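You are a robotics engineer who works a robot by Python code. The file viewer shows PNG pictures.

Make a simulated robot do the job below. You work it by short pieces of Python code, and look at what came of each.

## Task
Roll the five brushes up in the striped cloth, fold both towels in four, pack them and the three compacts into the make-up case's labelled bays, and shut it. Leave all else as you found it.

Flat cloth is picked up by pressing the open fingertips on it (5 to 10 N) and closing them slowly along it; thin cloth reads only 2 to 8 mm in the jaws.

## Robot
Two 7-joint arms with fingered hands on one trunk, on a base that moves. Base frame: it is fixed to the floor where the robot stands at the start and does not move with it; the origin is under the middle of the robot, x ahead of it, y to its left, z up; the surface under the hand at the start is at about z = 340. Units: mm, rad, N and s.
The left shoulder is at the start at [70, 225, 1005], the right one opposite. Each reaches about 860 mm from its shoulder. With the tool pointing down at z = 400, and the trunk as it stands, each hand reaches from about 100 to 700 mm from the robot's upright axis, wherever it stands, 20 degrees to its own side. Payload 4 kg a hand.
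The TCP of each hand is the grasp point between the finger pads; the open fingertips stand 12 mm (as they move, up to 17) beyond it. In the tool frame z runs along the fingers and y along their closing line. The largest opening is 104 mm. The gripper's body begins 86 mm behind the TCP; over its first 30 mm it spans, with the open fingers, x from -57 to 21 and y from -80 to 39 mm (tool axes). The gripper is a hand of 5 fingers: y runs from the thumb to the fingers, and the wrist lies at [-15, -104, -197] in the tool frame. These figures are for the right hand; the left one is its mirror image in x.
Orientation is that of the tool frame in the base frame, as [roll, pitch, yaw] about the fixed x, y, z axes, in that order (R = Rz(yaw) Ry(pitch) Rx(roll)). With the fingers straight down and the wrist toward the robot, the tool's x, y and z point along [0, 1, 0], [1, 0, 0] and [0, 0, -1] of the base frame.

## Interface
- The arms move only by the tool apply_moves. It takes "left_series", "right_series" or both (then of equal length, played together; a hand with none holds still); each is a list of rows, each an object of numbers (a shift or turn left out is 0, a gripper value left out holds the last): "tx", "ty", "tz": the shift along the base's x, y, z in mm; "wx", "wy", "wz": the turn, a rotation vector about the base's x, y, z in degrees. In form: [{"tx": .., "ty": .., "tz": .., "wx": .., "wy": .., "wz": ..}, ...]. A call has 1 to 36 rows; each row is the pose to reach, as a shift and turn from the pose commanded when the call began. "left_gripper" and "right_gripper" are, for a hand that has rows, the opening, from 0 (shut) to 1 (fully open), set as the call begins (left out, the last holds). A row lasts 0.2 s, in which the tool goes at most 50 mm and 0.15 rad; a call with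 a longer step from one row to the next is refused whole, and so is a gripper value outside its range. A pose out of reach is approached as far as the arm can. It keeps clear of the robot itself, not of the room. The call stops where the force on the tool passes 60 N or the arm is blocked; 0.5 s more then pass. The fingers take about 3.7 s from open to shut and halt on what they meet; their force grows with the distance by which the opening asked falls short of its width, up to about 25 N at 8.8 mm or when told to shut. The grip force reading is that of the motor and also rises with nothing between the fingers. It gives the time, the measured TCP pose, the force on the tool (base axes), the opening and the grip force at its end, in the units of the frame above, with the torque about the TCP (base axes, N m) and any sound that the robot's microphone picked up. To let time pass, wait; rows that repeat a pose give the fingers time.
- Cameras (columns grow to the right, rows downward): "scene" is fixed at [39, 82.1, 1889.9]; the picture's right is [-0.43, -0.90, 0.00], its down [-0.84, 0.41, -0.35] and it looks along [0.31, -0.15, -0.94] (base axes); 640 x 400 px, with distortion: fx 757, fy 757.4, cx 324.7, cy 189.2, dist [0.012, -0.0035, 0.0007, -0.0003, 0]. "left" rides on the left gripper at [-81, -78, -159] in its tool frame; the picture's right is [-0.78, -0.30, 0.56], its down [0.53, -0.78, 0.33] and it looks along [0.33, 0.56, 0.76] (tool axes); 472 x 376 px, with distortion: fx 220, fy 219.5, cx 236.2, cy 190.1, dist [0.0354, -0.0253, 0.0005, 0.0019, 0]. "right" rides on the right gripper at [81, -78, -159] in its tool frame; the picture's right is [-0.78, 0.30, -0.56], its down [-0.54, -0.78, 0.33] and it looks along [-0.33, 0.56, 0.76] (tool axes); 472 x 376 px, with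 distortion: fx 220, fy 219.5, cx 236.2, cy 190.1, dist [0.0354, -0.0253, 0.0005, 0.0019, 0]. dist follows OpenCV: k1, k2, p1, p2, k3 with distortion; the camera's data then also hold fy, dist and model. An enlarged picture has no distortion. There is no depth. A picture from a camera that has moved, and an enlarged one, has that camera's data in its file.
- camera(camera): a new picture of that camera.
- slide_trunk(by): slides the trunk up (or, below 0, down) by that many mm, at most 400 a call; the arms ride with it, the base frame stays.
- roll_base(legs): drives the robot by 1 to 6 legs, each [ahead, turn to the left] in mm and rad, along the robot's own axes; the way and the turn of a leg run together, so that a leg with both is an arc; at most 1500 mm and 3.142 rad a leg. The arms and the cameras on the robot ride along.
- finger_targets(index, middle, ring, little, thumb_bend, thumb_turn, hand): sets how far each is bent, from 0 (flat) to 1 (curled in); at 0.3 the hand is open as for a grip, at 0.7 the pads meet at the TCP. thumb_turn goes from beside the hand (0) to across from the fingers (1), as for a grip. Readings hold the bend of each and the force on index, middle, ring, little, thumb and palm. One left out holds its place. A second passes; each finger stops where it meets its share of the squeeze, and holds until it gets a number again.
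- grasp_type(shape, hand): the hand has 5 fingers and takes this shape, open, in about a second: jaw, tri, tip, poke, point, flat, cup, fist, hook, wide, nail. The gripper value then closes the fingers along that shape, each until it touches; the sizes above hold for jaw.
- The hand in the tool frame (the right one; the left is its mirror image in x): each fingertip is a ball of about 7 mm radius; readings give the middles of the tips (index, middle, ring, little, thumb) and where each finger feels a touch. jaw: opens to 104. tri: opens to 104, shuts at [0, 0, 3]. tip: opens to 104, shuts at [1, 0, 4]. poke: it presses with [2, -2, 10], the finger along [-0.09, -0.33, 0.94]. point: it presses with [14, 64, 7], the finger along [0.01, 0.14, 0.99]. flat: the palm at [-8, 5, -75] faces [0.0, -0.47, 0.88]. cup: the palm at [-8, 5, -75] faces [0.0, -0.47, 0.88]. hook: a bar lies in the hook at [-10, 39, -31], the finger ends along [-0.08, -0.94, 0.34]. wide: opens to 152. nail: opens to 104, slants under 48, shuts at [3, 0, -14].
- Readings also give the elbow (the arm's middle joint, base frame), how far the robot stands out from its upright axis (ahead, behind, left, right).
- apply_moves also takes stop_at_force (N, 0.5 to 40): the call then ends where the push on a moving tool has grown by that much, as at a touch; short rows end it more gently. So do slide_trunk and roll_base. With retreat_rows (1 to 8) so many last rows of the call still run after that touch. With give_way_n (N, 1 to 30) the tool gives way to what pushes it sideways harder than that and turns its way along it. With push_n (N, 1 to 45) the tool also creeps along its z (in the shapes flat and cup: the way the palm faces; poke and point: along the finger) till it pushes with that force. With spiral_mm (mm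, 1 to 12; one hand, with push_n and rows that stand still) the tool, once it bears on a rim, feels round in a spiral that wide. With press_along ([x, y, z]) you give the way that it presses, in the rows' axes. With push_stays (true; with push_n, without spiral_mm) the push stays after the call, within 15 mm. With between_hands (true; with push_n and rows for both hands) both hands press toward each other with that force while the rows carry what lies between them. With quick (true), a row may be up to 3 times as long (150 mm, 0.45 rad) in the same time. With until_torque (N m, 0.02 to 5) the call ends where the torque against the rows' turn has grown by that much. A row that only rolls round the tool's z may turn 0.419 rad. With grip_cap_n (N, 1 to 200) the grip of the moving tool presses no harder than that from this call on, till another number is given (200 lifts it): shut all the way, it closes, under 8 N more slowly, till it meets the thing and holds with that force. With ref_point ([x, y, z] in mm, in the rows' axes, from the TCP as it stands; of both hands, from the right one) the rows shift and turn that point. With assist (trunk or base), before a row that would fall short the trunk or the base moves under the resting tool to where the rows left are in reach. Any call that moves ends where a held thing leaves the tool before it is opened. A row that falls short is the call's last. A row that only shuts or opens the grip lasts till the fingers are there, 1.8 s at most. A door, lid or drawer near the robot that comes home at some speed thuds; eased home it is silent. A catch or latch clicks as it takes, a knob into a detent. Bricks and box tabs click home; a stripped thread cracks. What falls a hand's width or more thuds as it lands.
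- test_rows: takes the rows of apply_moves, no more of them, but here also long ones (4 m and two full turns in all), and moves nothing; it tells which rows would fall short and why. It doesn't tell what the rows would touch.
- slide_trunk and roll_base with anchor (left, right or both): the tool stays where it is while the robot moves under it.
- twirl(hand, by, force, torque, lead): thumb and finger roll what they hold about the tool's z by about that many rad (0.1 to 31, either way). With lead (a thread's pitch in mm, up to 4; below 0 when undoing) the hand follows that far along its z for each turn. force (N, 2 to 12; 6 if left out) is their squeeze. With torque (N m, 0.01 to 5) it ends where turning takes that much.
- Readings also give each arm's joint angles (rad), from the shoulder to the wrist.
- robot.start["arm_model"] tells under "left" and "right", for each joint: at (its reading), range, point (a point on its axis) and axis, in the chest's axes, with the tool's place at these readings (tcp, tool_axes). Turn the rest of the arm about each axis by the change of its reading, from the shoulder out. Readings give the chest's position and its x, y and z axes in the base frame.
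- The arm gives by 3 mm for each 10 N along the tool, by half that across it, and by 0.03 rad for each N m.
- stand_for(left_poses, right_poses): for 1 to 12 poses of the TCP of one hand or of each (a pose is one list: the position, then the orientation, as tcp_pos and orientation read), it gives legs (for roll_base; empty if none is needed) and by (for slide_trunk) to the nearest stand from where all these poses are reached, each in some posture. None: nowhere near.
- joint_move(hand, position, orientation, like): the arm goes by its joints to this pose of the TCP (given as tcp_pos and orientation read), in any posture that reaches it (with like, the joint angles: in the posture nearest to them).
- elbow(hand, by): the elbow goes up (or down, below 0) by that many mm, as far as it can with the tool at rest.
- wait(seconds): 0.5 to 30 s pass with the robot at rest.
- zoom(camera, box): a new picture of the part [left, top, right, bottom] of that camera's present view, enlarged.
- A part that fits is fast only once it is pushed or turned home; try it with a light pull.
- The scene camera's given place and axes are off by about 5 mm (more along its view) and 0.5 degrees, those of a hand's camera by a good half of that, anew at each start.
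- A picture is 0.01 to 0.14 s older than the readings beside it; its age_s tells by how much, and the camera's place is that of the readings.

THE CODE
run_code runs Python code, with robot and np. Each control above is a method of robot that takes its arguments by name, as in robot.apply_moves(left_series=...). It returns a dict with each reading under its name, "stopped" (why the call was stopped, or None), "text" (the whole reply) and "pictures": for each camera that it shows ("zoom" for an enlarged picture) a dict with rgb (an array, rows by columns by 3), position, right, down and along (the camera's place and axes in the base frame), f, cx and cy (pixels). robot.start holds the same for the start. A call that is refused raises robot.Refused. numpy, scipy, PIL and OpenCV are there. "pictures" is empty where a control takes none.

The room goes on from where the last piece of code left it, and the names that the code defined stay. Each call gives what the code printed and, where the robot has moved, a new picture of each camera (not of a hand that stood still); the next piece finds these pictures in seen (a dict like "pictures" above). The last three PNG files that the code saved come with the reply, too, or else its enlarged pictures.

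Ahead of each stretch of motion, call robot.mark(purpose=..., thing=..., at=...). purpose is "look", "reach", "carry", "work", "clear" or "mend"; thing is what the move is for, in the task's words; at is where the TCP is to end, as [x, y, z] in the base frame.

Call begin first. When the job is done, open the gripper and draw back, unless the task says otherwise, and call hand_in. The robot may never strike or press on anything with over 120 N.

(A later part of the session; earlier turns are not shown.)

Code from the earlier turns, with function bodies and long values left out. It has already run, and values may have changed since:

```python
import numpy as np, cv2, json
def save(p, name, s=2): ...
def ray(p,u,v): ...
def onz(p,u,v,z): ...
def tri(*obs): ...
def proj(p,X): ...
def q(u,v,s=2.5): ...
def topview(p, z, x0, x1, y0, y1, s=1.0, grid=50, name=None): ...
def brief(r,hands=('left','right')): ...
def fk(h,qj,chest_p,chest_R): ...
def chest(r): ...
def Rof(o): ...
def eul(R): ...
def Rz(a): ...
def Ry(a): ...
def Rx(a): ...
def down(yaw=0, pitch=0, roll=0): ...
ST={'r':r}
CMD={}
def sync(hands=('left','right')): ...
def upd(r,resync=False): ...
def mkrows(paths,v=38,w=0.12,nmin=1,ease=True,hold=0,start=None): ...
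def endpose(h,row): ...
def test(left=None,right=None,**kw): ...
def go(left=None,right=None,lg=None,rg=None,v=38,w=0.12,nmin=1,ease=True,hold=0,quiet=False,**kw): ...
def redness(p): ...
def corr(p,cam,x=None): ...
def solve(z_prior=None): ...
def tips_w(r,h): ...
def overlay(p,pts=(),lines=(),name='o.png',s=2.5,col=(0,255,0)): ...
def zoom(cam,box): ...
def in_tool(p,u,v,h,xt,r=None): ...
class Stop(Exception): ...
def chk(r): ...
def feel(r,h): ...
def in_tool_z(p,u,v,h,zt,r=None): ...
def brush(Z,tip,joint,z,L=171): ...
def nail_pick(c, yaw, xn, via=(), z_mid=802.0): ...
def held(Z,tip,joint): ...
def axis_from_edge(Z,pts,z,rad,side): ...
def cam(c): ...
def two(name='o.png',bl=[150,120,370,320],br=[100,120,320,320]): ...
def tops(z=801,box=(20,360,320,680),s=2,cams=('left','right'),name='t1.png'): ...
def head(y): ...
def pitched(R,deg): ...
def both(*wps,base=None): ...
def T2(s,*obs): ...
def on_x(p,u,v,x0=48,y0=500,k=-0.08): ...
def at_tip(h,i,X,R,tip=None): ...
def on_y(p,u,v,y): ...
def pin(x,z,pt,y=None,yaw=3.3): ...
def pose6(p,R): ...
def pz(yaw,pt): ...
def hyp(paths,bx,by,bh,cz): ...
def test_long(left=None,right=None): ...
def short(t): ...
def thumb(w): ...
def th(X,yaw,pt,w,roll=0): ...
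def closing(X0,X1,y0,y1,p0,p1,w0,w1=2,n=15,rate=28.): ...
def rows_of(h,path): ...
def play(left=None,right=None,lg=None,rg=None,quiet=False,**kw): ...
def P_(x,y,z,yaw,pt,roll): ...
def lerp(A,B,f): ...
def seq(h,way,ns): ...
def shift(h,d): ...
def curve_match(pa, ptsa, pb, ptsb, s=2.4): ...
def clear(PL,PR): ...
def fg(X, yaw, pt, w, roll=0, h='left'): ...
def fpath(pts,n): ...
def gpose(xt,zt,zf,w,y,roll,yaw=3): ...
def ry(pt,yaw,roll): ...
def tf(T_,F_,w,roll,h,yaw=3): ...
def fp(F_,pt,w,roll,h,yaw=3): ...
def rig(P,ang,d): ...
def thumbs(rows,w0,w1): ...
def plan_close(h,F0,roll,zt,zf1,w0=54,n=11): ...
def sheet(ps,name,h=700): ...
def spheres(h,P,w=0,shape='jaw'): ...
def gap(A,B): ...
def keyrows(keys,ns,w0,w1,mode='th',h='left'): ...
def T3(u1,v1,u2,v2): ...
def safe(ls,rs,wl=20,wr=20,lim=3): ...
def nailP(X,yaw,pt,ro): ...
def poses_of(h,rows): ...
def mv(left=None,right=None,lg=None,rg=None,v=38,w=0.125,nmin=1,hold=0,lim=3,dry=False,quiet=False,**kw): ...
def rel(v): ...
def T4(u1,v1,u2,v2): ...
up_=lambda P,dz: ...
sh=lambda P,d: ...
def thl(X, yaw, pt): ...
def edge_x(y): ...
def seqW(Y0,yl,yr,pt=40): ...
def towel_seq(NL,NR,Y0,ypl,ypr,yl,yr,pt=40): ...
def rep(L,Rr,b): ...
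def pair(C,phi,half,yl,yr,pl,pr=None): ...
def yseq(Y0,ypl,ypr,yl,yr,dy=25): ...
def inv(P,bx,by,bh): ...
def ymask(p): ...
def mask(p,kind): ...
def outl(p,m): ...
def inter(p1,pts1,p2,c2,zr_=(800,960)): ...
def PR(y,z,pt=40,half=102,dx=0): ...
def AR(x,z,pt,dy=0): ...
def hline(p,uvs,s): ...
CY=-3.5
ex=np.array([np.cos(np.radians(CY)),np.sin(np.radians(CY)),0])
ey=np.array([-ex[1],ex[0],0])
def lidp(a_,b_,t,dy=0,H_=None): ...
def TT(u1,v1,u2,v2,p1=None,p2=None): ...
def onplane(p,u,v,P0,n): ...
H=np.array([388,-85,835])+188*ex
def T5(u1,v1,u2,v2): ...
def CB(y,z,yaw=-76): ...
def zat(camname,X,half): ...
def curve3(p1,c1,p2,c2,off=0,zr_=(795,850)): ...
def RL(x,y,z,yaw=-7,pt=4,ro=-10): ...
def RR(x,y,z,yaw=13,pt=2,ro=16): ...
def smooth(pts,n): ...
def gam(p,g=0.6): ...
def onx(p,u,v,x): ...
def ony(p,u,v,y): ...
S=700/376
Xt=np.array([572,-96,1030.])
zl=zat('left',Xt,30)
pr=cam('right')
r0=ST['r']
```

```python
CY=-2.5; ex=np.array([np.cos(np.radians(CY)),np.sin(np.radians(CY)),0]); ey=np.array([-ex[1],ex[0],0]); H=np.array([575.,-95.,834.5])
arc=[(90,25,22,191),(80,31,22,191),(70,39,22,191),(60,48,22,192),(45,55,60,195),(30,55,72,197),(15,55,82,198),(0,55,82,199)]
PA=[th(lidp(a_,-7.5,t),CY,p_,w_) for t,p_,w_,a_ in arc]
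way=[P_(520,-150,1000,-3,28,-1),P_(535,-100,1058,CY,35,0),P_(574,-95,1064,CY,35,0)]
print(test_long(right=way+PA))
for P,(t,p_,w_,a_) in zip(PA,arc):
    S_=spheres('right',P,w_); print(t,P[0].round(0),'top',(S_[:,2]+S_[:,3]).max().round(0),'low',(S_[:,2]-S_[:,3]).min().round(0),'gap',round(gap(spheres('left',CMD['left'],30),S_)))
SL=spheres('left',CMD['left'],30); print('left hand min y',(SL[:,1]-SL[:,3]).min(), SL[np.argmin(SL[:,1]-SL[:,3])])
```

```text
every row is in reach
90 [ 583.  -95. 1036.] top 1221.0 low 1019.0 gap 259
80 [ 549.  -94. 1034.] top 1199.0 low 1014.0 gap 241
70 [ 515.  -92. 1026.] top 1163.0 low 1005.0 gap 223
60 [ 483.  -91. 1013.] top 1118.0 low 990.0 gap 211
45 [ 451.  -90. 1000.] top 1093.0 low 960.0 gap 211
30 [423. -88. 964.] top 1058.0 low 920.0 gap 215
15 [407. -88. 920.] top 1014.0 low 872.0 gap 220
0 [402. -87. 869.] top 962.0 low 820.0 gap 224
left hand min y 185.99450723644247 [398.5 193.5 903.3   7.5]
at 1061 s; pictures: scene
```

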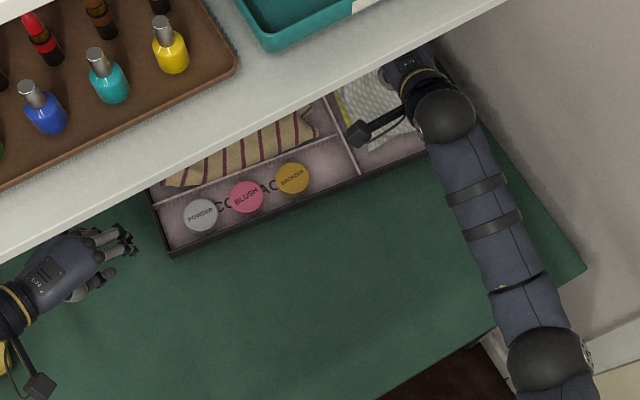

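```python
robot.mark(purpose='reach',thing='make-up case lid',at=[540,-98,1060])
r=mv(right=[P_(512,-165,995,-3,28,-1),P_(540,-98,1060,CY,35,0)],rg=34/104,v=34)
print(tips_w(r,'right'))
Xt=np.array([578,-95,1033.])
zl=zat('left',Xt,32); zr=zat('right',Xt,70); sheet([zl,zr],'z1.png')
```

```text
rows 8 gap 255 zmin {'right': 914} reach True
t 1063.5 stopped: None | base [-271.5, 167.9, -0.012] chest [-269.4, 168.0, 1185.7]
  right pos [541.0, -98.5, 1060.6] ori [2.534, 0.001, 1.524] F [-2.5, -2.3, 0.6] w 35.0 gf 0.0 elbow [70.0, -146.0, 1020.0]
[[ 563.6  -89.7 1070.6]
 [ 562.2 -108.3 1071.2]
 [ 502.1 -122.2 1102.2]
 [ 497.1 -133.3 1106.7]
 [ 522.4  -97.3 1043.9]]
at 1063 s; pictures: scene, right, z1.png
```

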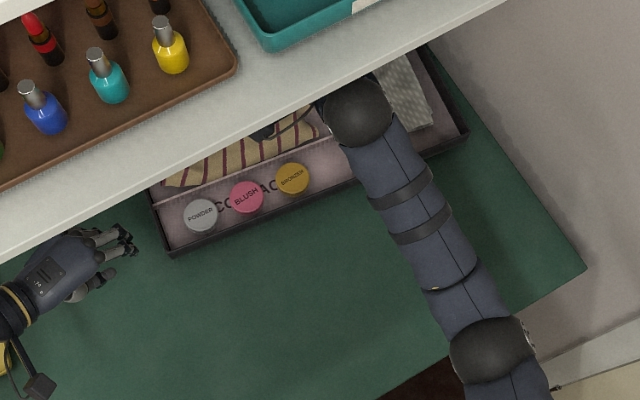

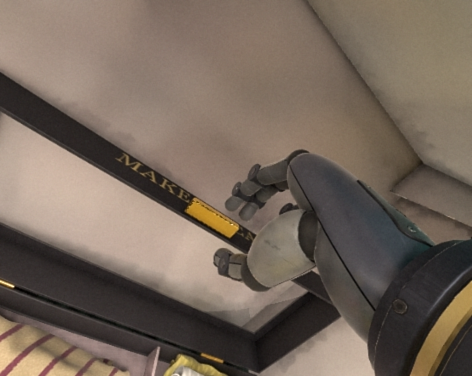

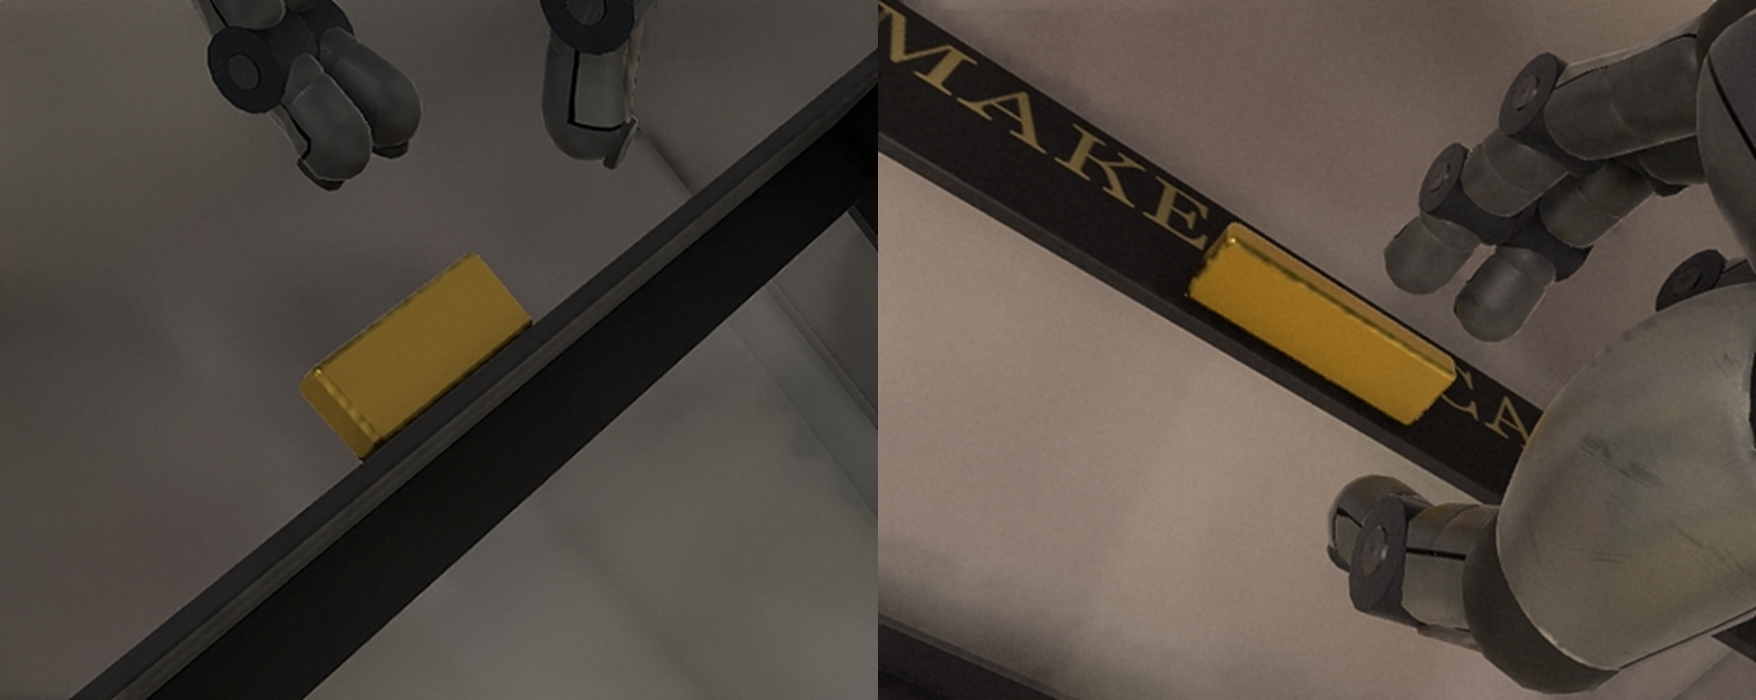

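```python
print('near top front',TT(317,371,1232,241))
print('far top front',TT(477,254,1454,378))
print('near bottom',TT(374,446,1189,294))
print('far bottom',TT(531,321,1408,424))
print('near top back',TT(300,391,1234,222))
print('index',TT(335,140,1422,258),'thumb',TT(585,120,1372,515))
zs=zat('scene',np.array([470,-240,825.]),60); save(zs,'z2.png')
```

```text
near top front (array([ 581.4,  -66.7, 1043.2]), [0.3, 0.3])
far top front (array([ 578.7, -124.3, 1042.9]), [0.8, 0.8])
near bottom (array([ 582.9,  -66.9, 1027.4]), [0.2, 0.2])
far bottom (array([ 578.8, -123.9, 1027.4]), [0.7, 0.7])
near top back (array([ 588. ,  -66.7, 1043.3]), [0.6, 0.6])
index (array([ 563.5,  -92.3, 1069.4]), [0.7, 0.7]) thumb (array([ 524.2,  -98.9, 1042.3]), [1.1, 1.1])
at 1063 s; pictures: z2.png
```

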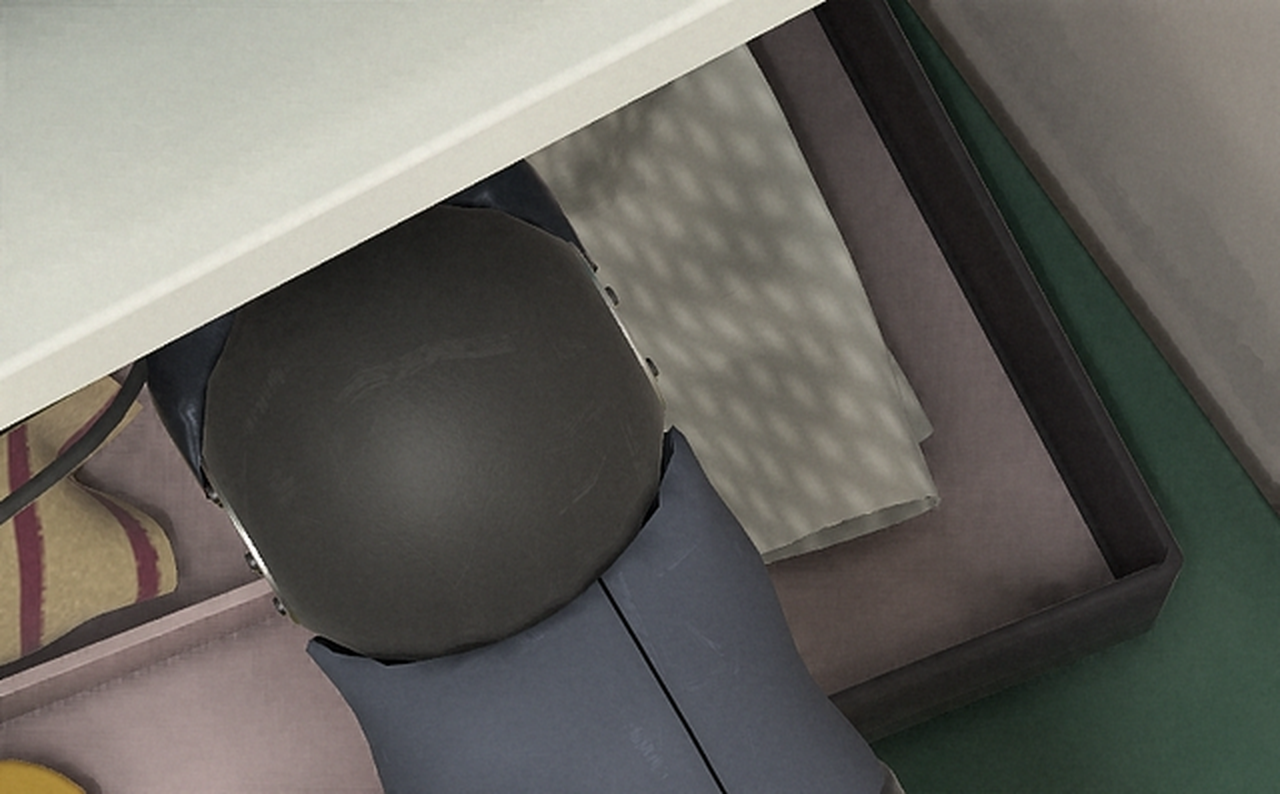

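```python
H=np.array([576.5,-95.5,835.])
robot.mark(purpose='reach',thing='make-up case lid',at=[582.5,-95,1036])
r=mv(right=[P_(577,-96,1057,CY,31,0),P_(582,-95,1036.5,CY,25,0)],rg=26/104,v=14)
print(tips_w(r,'right')); feel(r,'right')
zl=zat('left',Xt,32); zr=zat('right',Xt,70); sheet([zl,zr],'z1.png')
```

```text
rows 6 gap 255 zmin {'right': 1018} reach True
t 1065.1 stopped: None | base [-271.5, 167.9, -0.012] chest [-269.5, 168.1, 1185.7]
  right pos [582.5, -95.2, 1037.0] ori [2.702, 0.002, 1.527] F [1.2, -0.5, 3.5] w 24.2 gf 0.0 elbow [106.0, -118.0, 1083.0]
[[ 603.1  -86.9 1041.3]
 [ 601.8 -105.2 1042.2]
 [ 551.2 -119.3 1084.4]
 [ 546.8 -129.4 1090. ]
 [ 564.1  -93.9 1025.3]]
  forces [0.1, 0.1, 0.0, 0.1, 0.1, 0.1] touch None w 24.2 gf 0.0
at 1065 s; pictures: scene, right, z1.png
```

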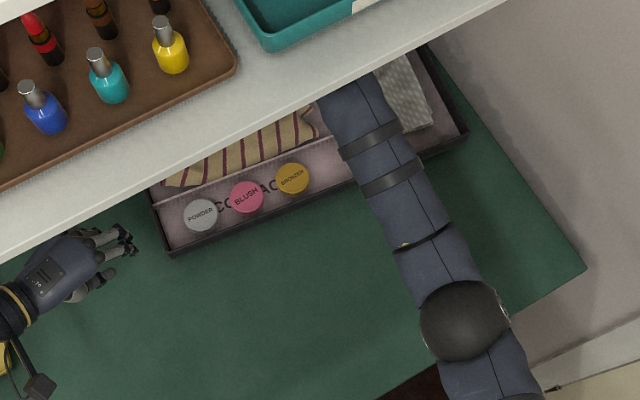

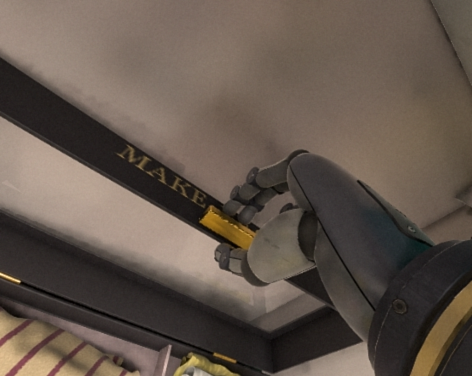

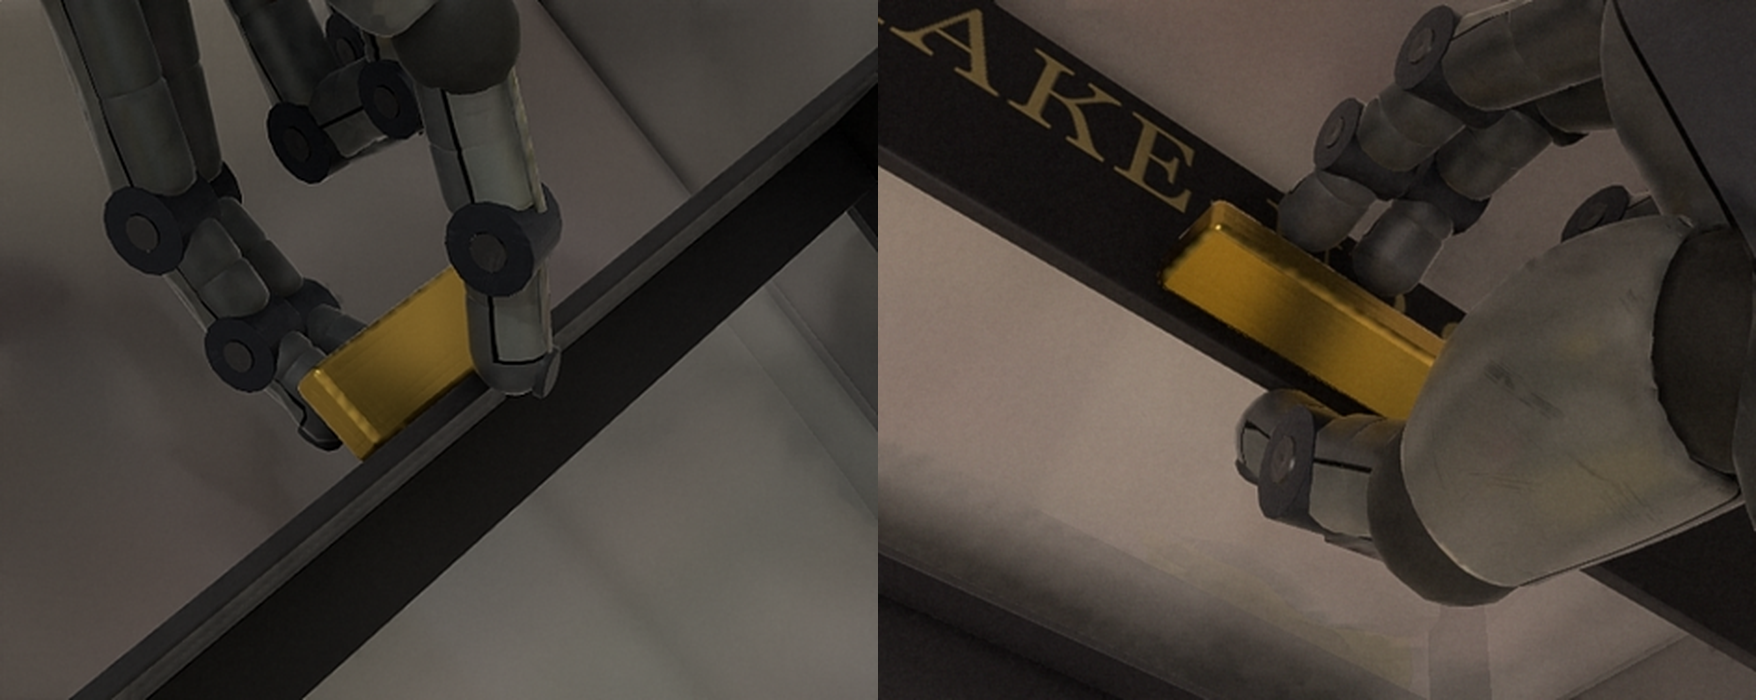

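```python
robot.mark(purpose='work',thing='make-up case lid',at=[483,-91,1014])
seq=[(90,25,20.5,190,-10.5),(88.5,26,15,190,-8.5),(85.5,28,15,190.5,-8),(81.5,30.5,15,191,-8),(77,33.5,15,192,-7.5),(72.5,37,15,193,-7.5),(68,41,15,194,-7),(64,44.5,15,195,-6.5),(61,47.5,15,195.5,-6)]
rows=[th(lidp(a_,b_,t),CY,p_,w_) for t,p_,w_,a_,b_ in seq]
print(test_long(right=rows))
r=play(right=rows,rg=15/104)
print(tips_w(r,'right')); feel(r,'right')
Xt=lidp(200,7,61)
zl=zat('left',Xt,32); zr=zat('right',Xt,70); sheet([zl,zr],'z1.png'); save(cam('left'),'z2.png')
```

```text
every row is in reach
t 1067.4 stopped: None | base [-271.5, 167.9, -0.012] chest [-269.4, 168.2, 1185.3]
  right pos [485.3, -92.0, 1017.0] ori [2.311, -0.002, 1.524] F [-0.4, -0.5, 1.4] w 13.4 gf 0.9 elbow [-5.0, -154.0, 938.0]
[[ 497.8  -83.9 1024. ]
 [ 495.7 -101.9 1024.5]
 [ 436.5 -115.2 1052.9]
 [ 430.6 -124.6 1054.4]
 [ 478.7  -91.1 1007.2]]
  forces [0.3, 0.3, 0.1, 0.0, 0.8, 0.1] touch [[8.9, 7.3, 1.7], None, None, None, [0.0, -7.3, 8.2]] w 13.4 gf 0.9
at 1067 s; pictures: scene, right, z1.png, z2.png
```

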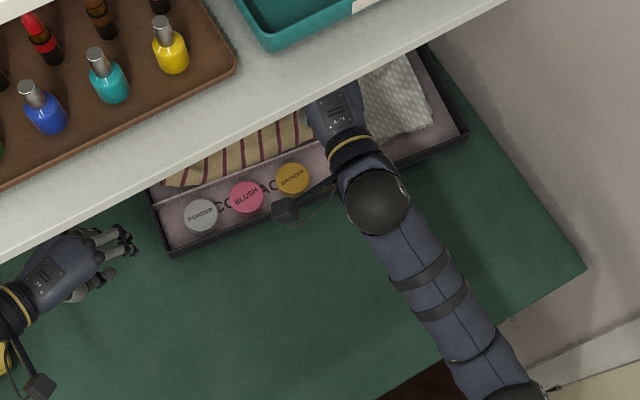

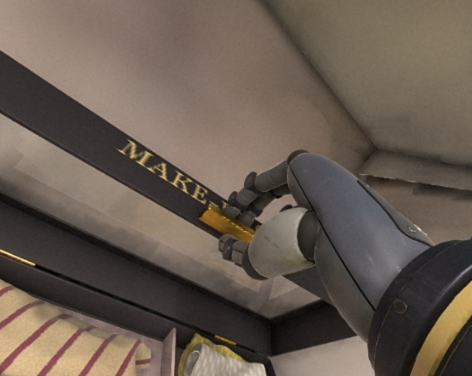

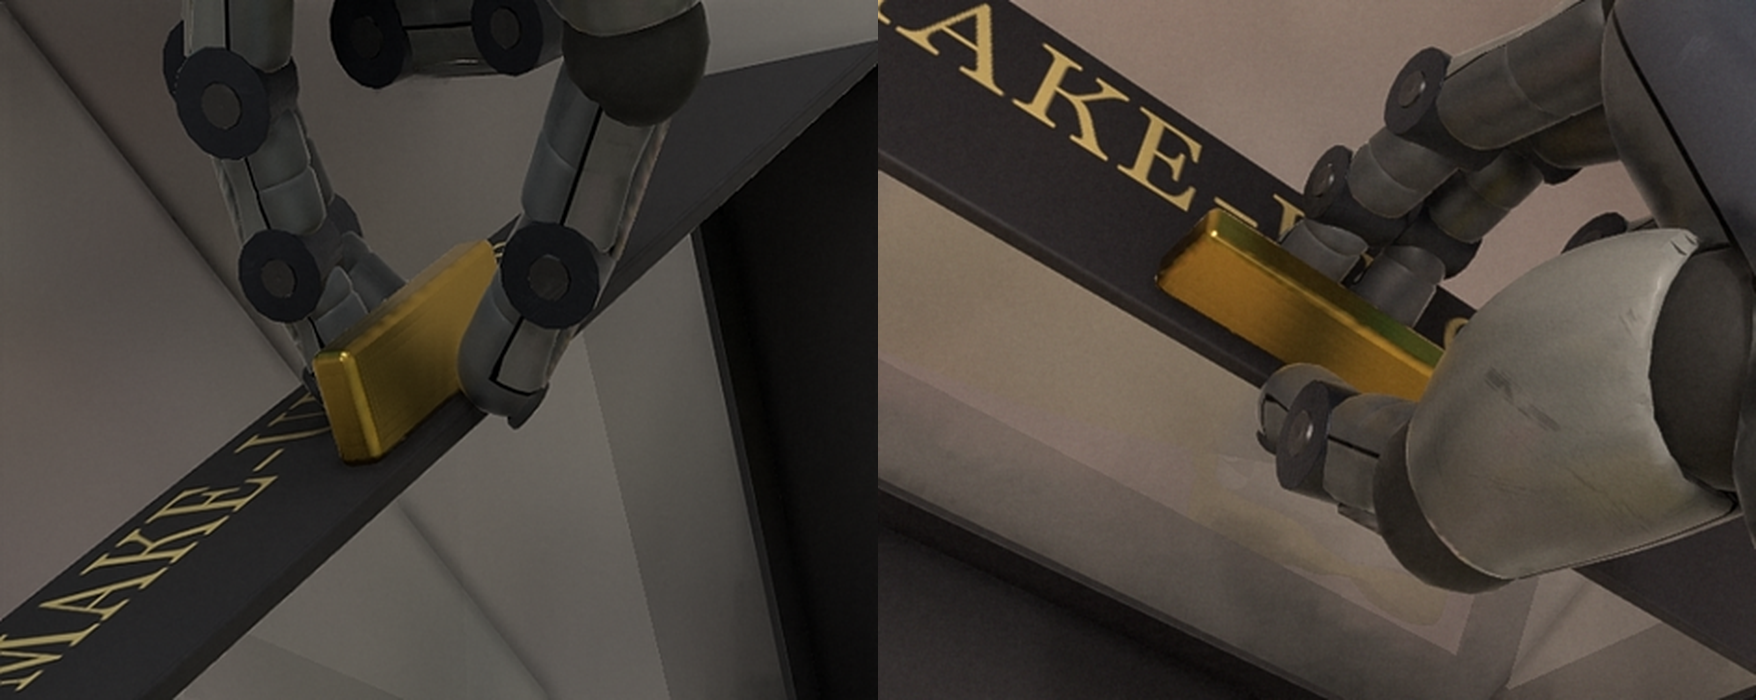

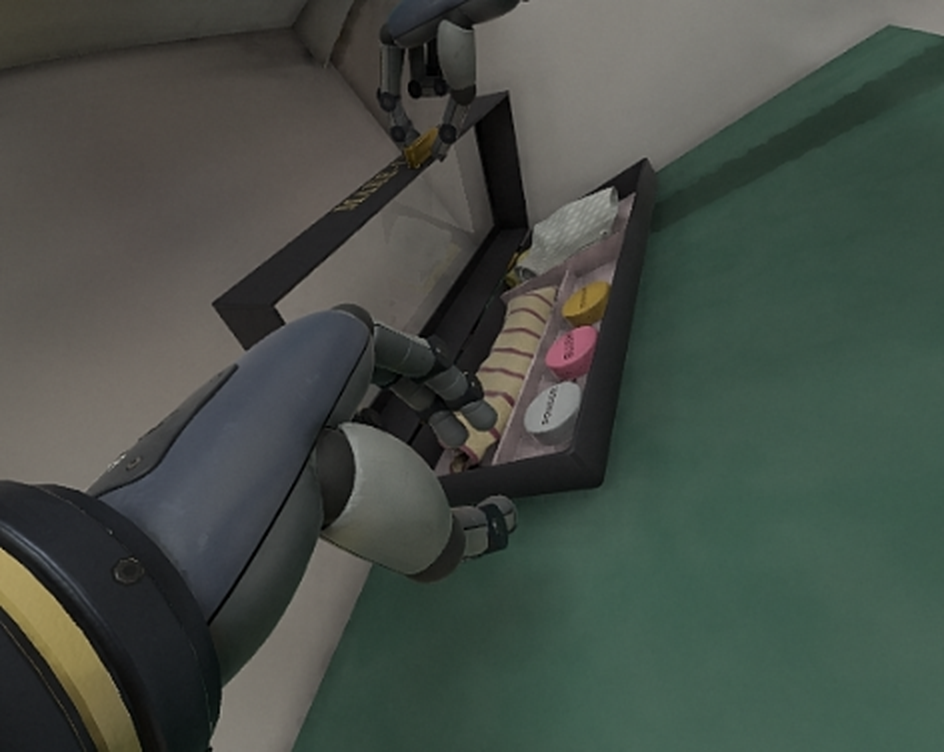

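```python
def ab(X,t):
    d=np.array(X)-H; t=np.radians(t); u=d@ex
    return round(-u*np.cos(t)+d[2]*np.sin(t),1), round(u*np.sin(t)+d[2]*np.cos(t),1), round(d@ey,1)
for nm,a in [('tip',(346,352,1213,233)),('root',(380,460,1157,281))]:
    X_,e=TT(*a); print(nm,X_,e,ab(X_,61))
print('thumb',ab(tips_w(r,'right')[4],61))
ts=[59,56,52.5,48.5,44,39.5,35,30.5,26,21.5,17.5,14,11,8.5]
rows=[];wsq=[]
for i,t in enumerate(ts):
    w_=min(15+5.6*(i+0.6),82); wsq.append(w_)
    p_=np.interp(t,[0,45,61],[55,55,47.5]); a_=np.interp(t,[0,12,40,61],[200.5,199,197,195.5]); b_=np.interp(t,[0,45,61],[-5,-5,-5.5])
    rows.append(th(lidp(a_,b_,t),CY,p_,w_))
print(test_long(right=rows))
for t,P,w_ in zip(ts,rows,wsq):
    S_=spheres('right',P,w_)[:14]
    d=[]
    for s_ in S_:
        a_,b_,_=ab(s_[:3],t); d.append(np.hypot(max(a_-191,0),max(b_-50,0))-s_[3])
    print(t,round(w_),P[0].round(0),'finger clearance',round(min(d),1))
```

```text
tip [ 483.4  -62.2 1022. ] [0.4, 0.4] (np.float64(209.4), np.float64(8.0), np.float64(29.2))
root [ 491.   -62.1 1007.4] [0.9, 0.9] (np.float64(192.9), np.float64(7.6), np.float64(29.6))
thumb (np.float64(198.1), np.float64(-2.1), np.float64(0.2))
every row is in reach
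59 18 [ 480.  -91. 1015.] finger clearance 6.2
56 24 [ 473.  -91. 1011.] finger clearance 7.1
52.5 30 [ 465.  -91. 1007.] finger clearance 7.4
48.5 35 [ 455.  -90. 1001.] finger clearance 7.2
44 41 [445. -90. 993.] finger clearance 6.0
39.5 46 [437. -89. 984.] finger clearance 4.2
35 52 [429. -89. 973.] finger clearance 5.8
30.5 58 [422. -89. 963.] finger clearance 9.9
26 63 [417. -89. 951.] finger clearance 14.6
21.5 69 [412. -88. 939.] finger clearance 18.8
17.5 74 [409. -88. 929.] finger clearance 22.5
14 80 [407. -88. 919.] finger clearance 25.9
11 82 [406. -88. 910.] finger clearance 25.8
8.5 82 [404. -88. 901.] finger clearance 24.0
at 1067 s; pictures: scene
```

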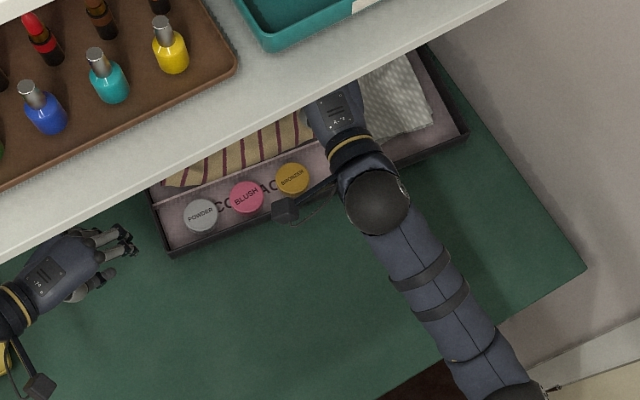

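```python
rows=[]
for i,t in enumerate(ts):
    w_=min(15+5.6*(i+0.6),82)
    p_=np.interp(t,[0,45,61],[55,55,47.5]); a_=np.interp(t,[0,12,40,61],[201.5,200.5,199,197]); b_=np.interp(t,[0,45,61],[-5,-5,-5])
    rows.append(th(lidp(a_,b_,t),CY,p_,w_))
robot.mark(purpose='work',thing='make-up case lid',at=[float(x) for x in rows[-1][0].round(0)])
r=play(right=rows,rg=82/104)
print(tips_w(r,'right')); feel(r,'right')
Xt=lidp(200,7,8.5)
zl=zat('left',Xt,40); zr=zat('right',Xt,80); sheet([zl,zr],'z1.png'); save(cam('left'),'z2.png')
```

```text
t 1070.6 stopped: None | base [-271.5, 167.9, -0.012] chest [-269.6, 168.1, 1185.3]
  right pos [403.5, -88.4, 901.2] ori [2.182, -0.003, 1.525] F [-2.6, 0.5, 1.0] w 83.8 gf 0.1 elbow [-123.0, -110.0, 869.0]
[[ 434.5  -80.8  938. ]
 [ 434.6  -99.2  938.5]
 [ 353.6 -111.6  926.9]
 [ 346.3 -123.2  930.1]
 [ 377.3  -87.   859.6]]
  forces [0.0, 0.1, 0.0, 0.1, 1.2, 0.1] touch [None, None, None, None, [1.5, -42.8, -11.3]] w 83.8 gf 0.1
at 1071 s; pictures: scene, right, z1.png, z2.png
```

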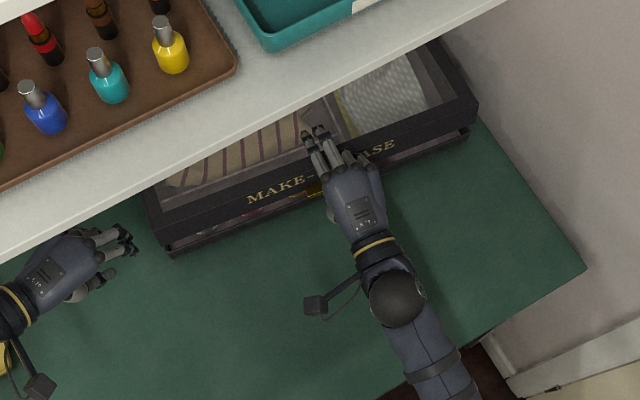

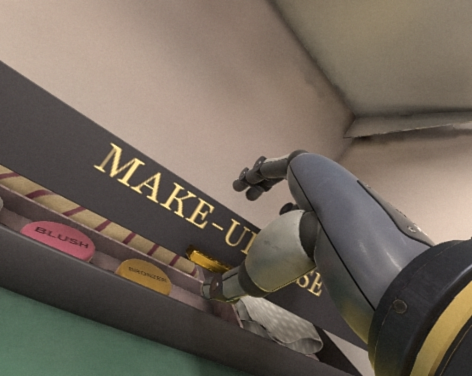

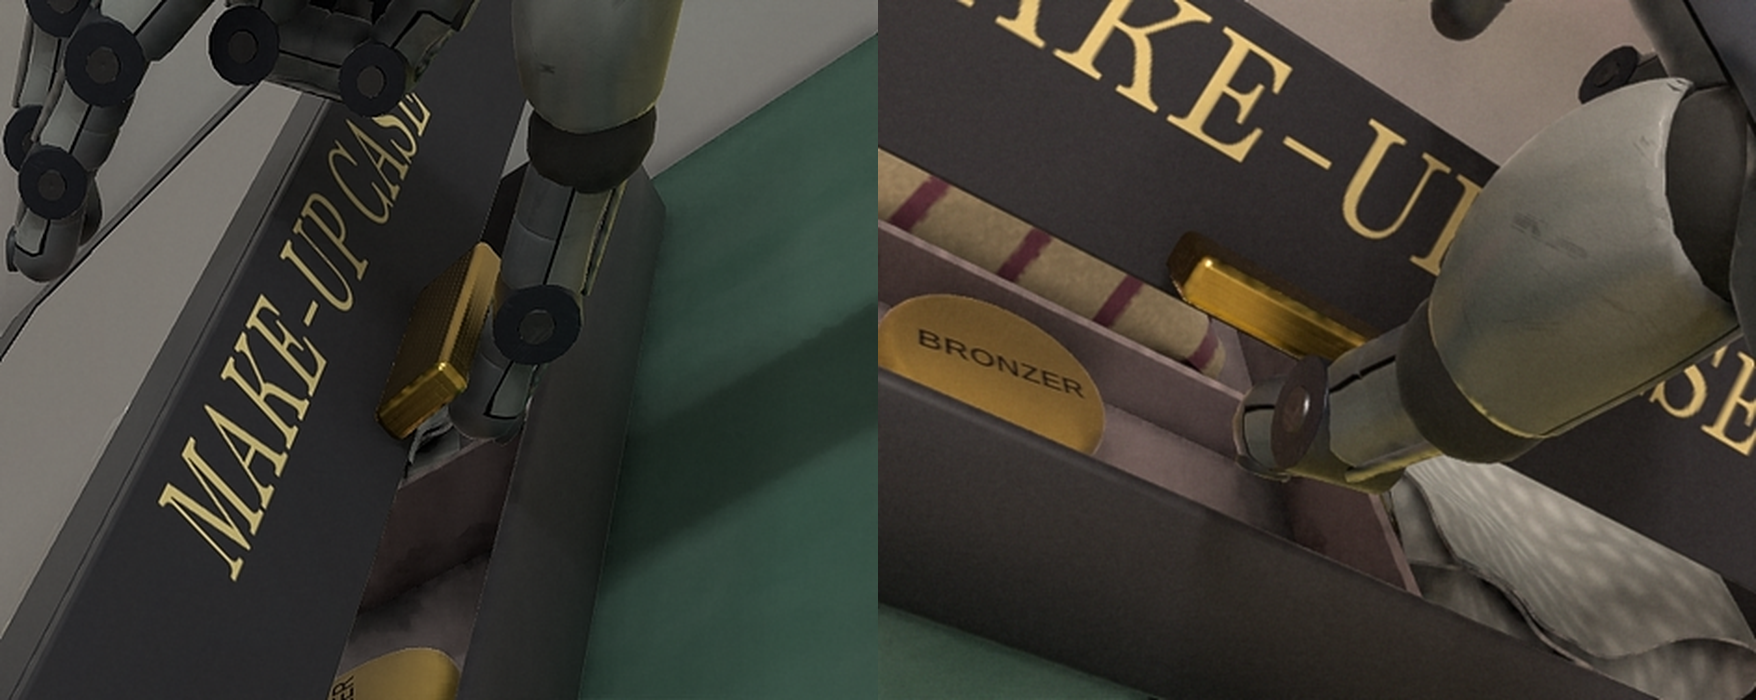

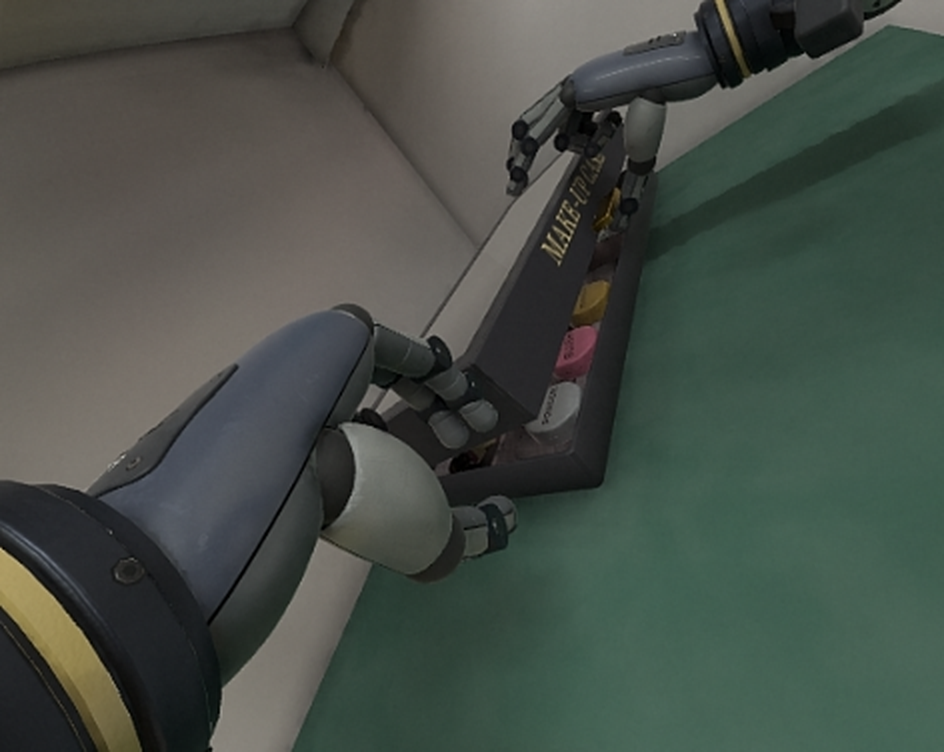

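```python
for nm,(u,v) in [('ring PIP',(243,47)),('ring DIP',(372,78)),('ring low',(310,98))]:
    print(nm,[ony(zl,*q(u,v,S),y).round(0) for y in (-104,-112)])
print(TT(243,47,1607,72))
print('lid top edge',[ony(zl,*q(u,v,S),y).round(0) for (u,v),y in [((215,290),-60),((270,190),-112)]])
print('tab',TT(447,367,1207,265))
for y in (-104,-112,-125):
    print(y,proj(zl,np.array([lidp(192.5,50,10,dy=y+88)]))*S)
```

```text
ring PIP [array([ 387., -104.,  941.]), array([ 389., -112.,  940.])]
ring DIP [array([ 369., -104.,  921.]), array([ 371., -112.,  920.])]
ring low [array([ 381., -104.,  925.]), array([ 383., -112.,  924.])]
(array([ 388.1, -109.8,  940.8]), [0.5, 0.5])
lid top edge [array([402., -60., 914.]), array([ 400., -112.,  913.])]
tab (array([372.3, -57.3, 878.1]), [1.0, 1.0])
-104 [[269.8 172.9]]
-112 [[277.5 158.5]]
-125 [[289.6 135.8]]
at 1071 s; pictures: none, as the robot has not moved
```

```python
robot.mark(purpose='work',thing='make-up case lid',at=[400,-88,863])
XZ=[(376.3,852),(375.6,845),(375.1,839),(374.8,834.5),(374.6,831),(374.5,828.5),(374.5,826.3),(374.4,824.3),(374,822)]
rows=[th((x,-86.7,z),CY,55,82) for x,z in XZ]
print(test_long(right=rows))
r=play(right=rows)
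print(r['text'][-600:] if 'sound' in r['text'].lower() else [ (k,r[k]) for k in r if 'sound' in k.lower() or 'hear' in k.lower()])
print(tips_w(r,'right')); feel(r,'right')
Xt=lidp(200,7,0)
zl=zat('left',Xt,45); zr=zat('right',Xt,90); sheet([zl,zr],'z1.png')
```

```text
every row is in reach
t 1073.0 stopped: None | base [-271.5, 167.9, -0.012] chest [-269.5, 168.2, 1185.3]
  right pos [400.3, -88.2, 863.9] ori [2.182, -0.003, 1.525] F [-1.6, -1.4, 2.0] w 82.1 gf 0.0 elbow [-131.0, -94.0, 865.0]
[]
[[ 431.3  -80.6  900.7]
 [ 431.4  -99.   901.2]
 [ 350.4 -111.4  889.6]
 [ 343.1 -123.   892.8]
 [ 374.1  -86.8  822.3]]
  forces [0.0, 0.0, 0.1, 0.1, 0.0, 0.0] touch None w 82.1 gf 0.0
at 1073 s; pictures: scene, right, z1.png
```

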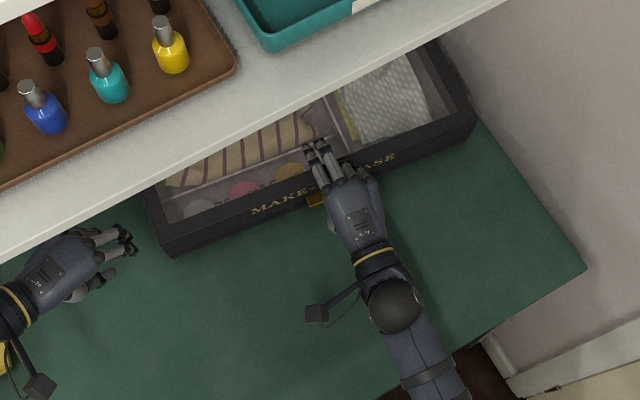

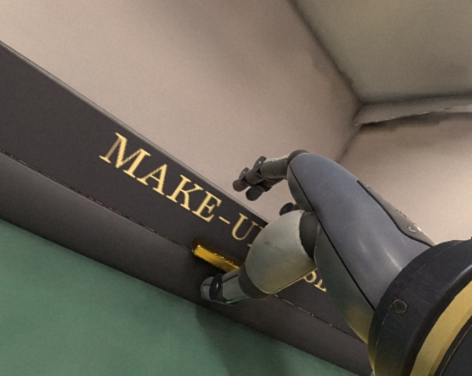

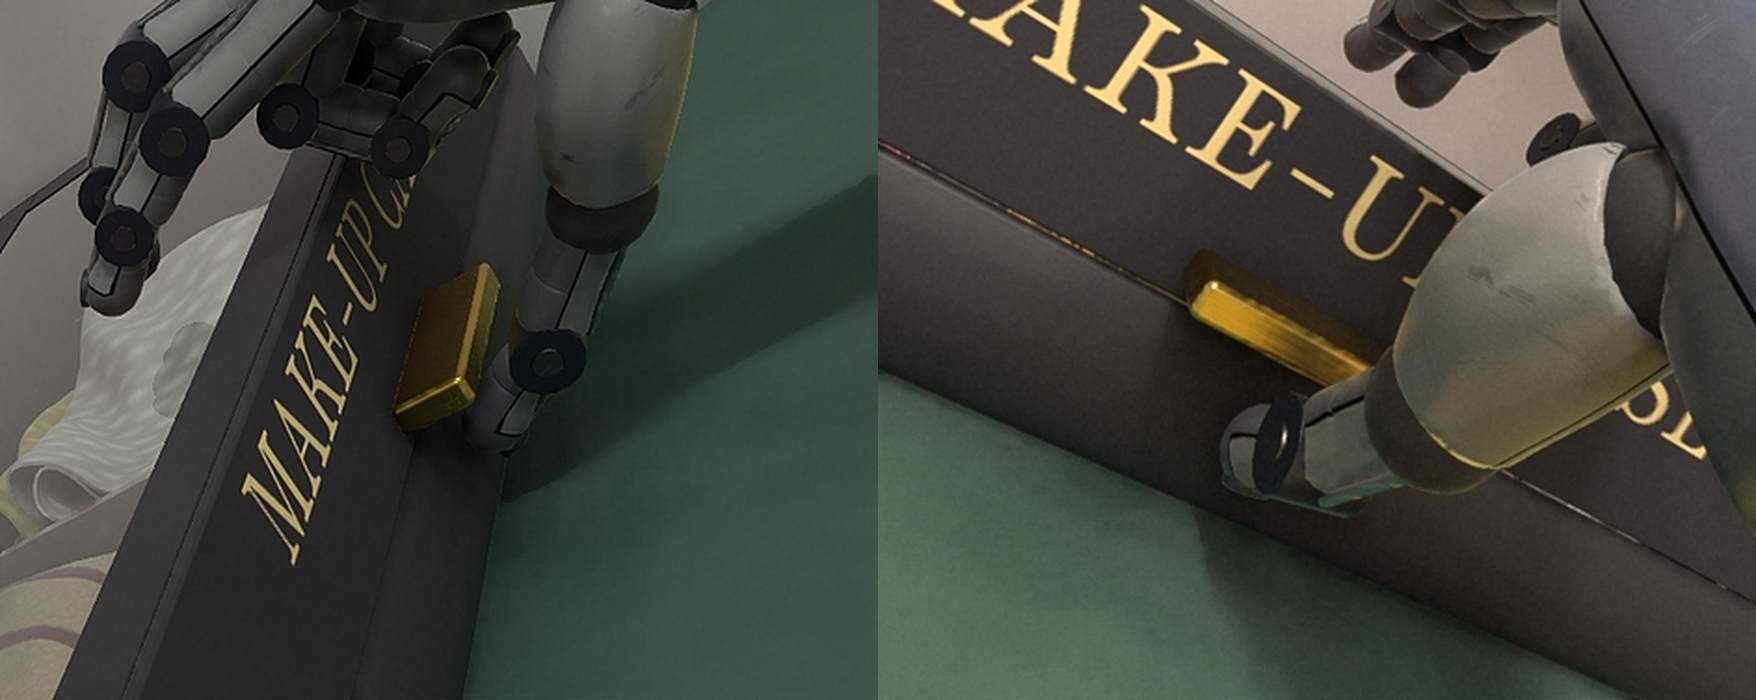

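```python
z1=zat('left',np.array([400,150,835.]),30); z2=zat('right',np.array([388,-20,835.]),30); z3=zat('right',np.array([380,-280,835.]),30)
sheet([z1,z2],'z1.png'); save(z3,'z2.png')
print(r['text'][:1500])
```

```text
t: 1073.0
left_tcp_pos: [393.8, 215.3, 897.7]
left_orientation: [2.618, 0.002, 0.385]
left_contact_force: [-0.2, -1.0, 1.0]
left_moment: [0.33, 0.23, -0.03]
left_width: 29.7
left_grasp_force: 0.0
left_shape: tri
left_bend: [0.58, 0.59, 0.95, 0.96, 0.58, 1.0]
left_finger forces: [0.1, 0.0, 0.0, 0.0, 0.1, 0.2]
left_fingertips: [[-8.2, 22.2, 3.8], [8.6, 22.1, 4.1], [25.5, -6.2, -55.2], [35.9, -7.9, -62.7], [0.1, -22.7, 3.2]]
left_joint angles: [0.869, 0.417, -0.747, 1.145, 1.742, -0.901, -1.066]
left_elbow: [49.0, 510.0, 998.0]
right_tcp_pos: [400.3, -88.2, 863.9]
right_orientation: [2.182, -0.003, 1.525]
right_contact_force: [-1.6, -1.4, 2.0]
right_moment: [0.24, 0.5, 0.32]
right_width: 82.1
right_grasp_force: 0.0
right_shape: tri
right_bend: [0.38, 0.39, 0.95, 0.96, 0.39, 0.98]
right_finger forces: [0.0, 0.0, 0.1, 0.1, 0.0, 0.0]
right_fingertips: [[9.1, 47.7, 4.0], [-9.3, 48.7, 4.4], [-25.4, -6.9, -54.7], [-37.3, -8.1, -62.1], [0.1, -49.1, 2.4]]
right_joint angles: [0.159, 0.108, -0.021, 1.566, -0.339, -0.127, 0.449]
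right_elbow: [-131.0, -94.0, 865.0]
right joints allow a turn about the tool's z of: [0.175, -5.236]
trunk travel left (down, up): [-681.0, 259.0]
robot x, y, heading: [-271.5, 167.9, -0.012]
stands out: [710.0, 270.0, 430.0, 310.0]
chest position: [-269.5, 168.2, 1185.3]
chest axes: [[0.9999, -0.0121, -0.0002], [0.0121, 0.9999, -0.0001], [0.0002, 0.0001, 1.0]]
at 1073 s; pictures: z1.png, z2.png
```

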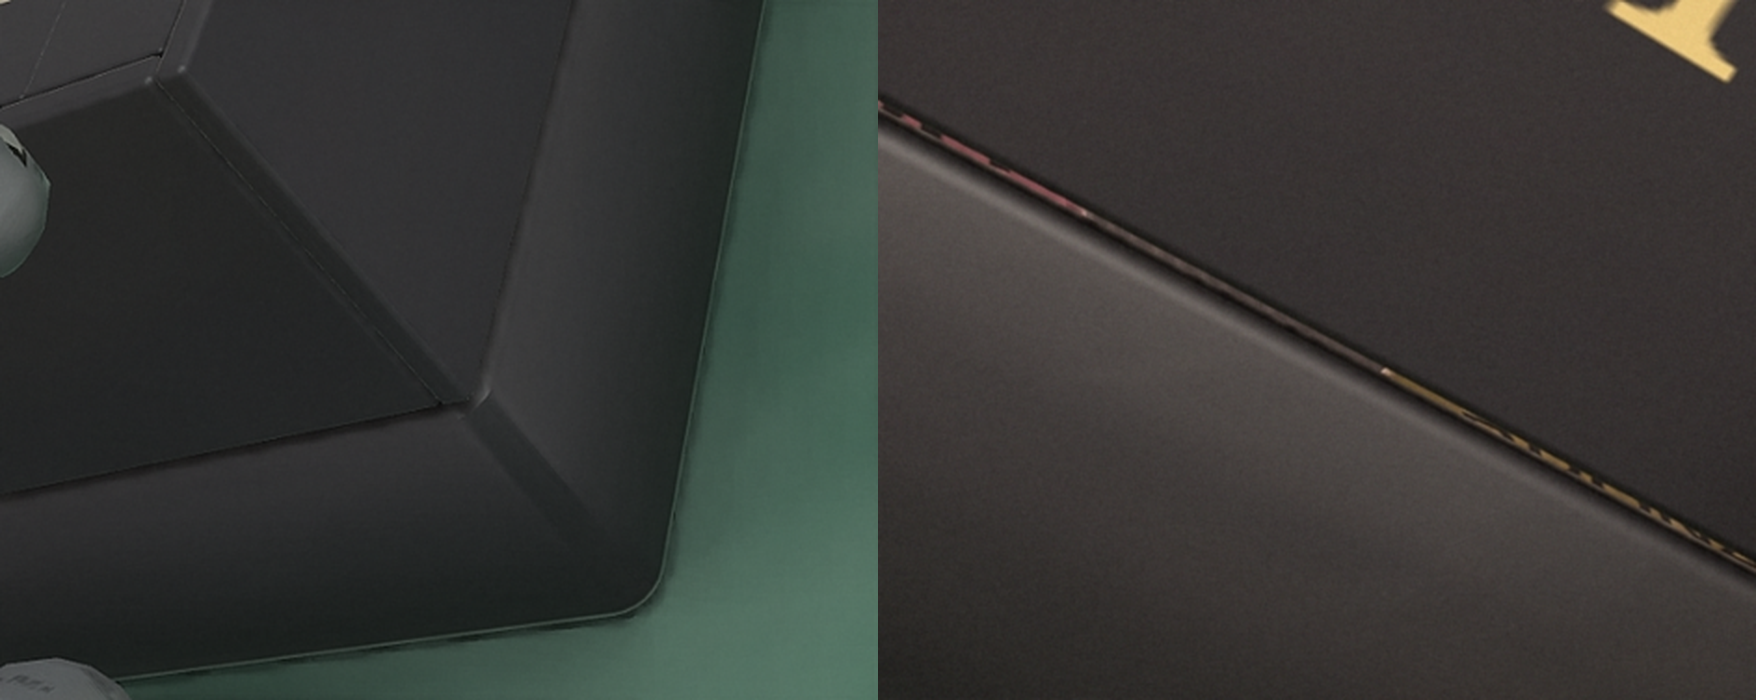

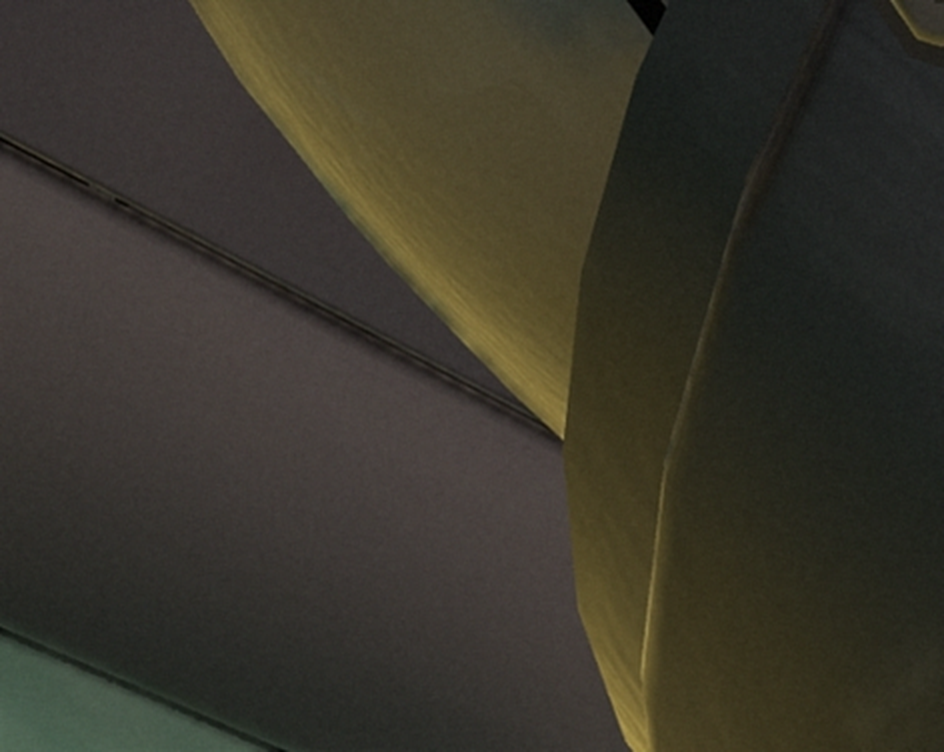

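```python
robot.mark(purpose='clear',thing='make-up case',at=[290,-105,960])
R_=[P_(372,-87,865,CY,55,0),P_(335,-92,900,CY,52,0),P_(290,-105,960,CY,45,0)]
L_=[P_(383,228,912,-66,30,0),P_(350,245,940,-58,32,0),P_(295,270,975,-48,35,0)]
mv(left=L_,right=R_,lg=1,rg=1,v=18,dry=True)
rows=mkrows({'left':L_,'right':R_},v=18,w=0.125,nmin=1,hold=0)
for P in poses_of('right',rows): print((P[0]+P[1]@thumb(86)).round(0),end=' ')
```

```text
rows 11 gap 232 zmin {'left': 879, 'right': 812} reach True
[363. -86. 821.] [348. -86. 821.] [334. -86. 826.] [322. -88. 839.] [310. -90. 853.] [299. -92. 866.] [288. -94. 879.] [277. -97. 892.] [ 267. -100.  906.] [ 260. -102.  917.] [ 256. -104.  922.]
at 1073 s; pictures: scene
```

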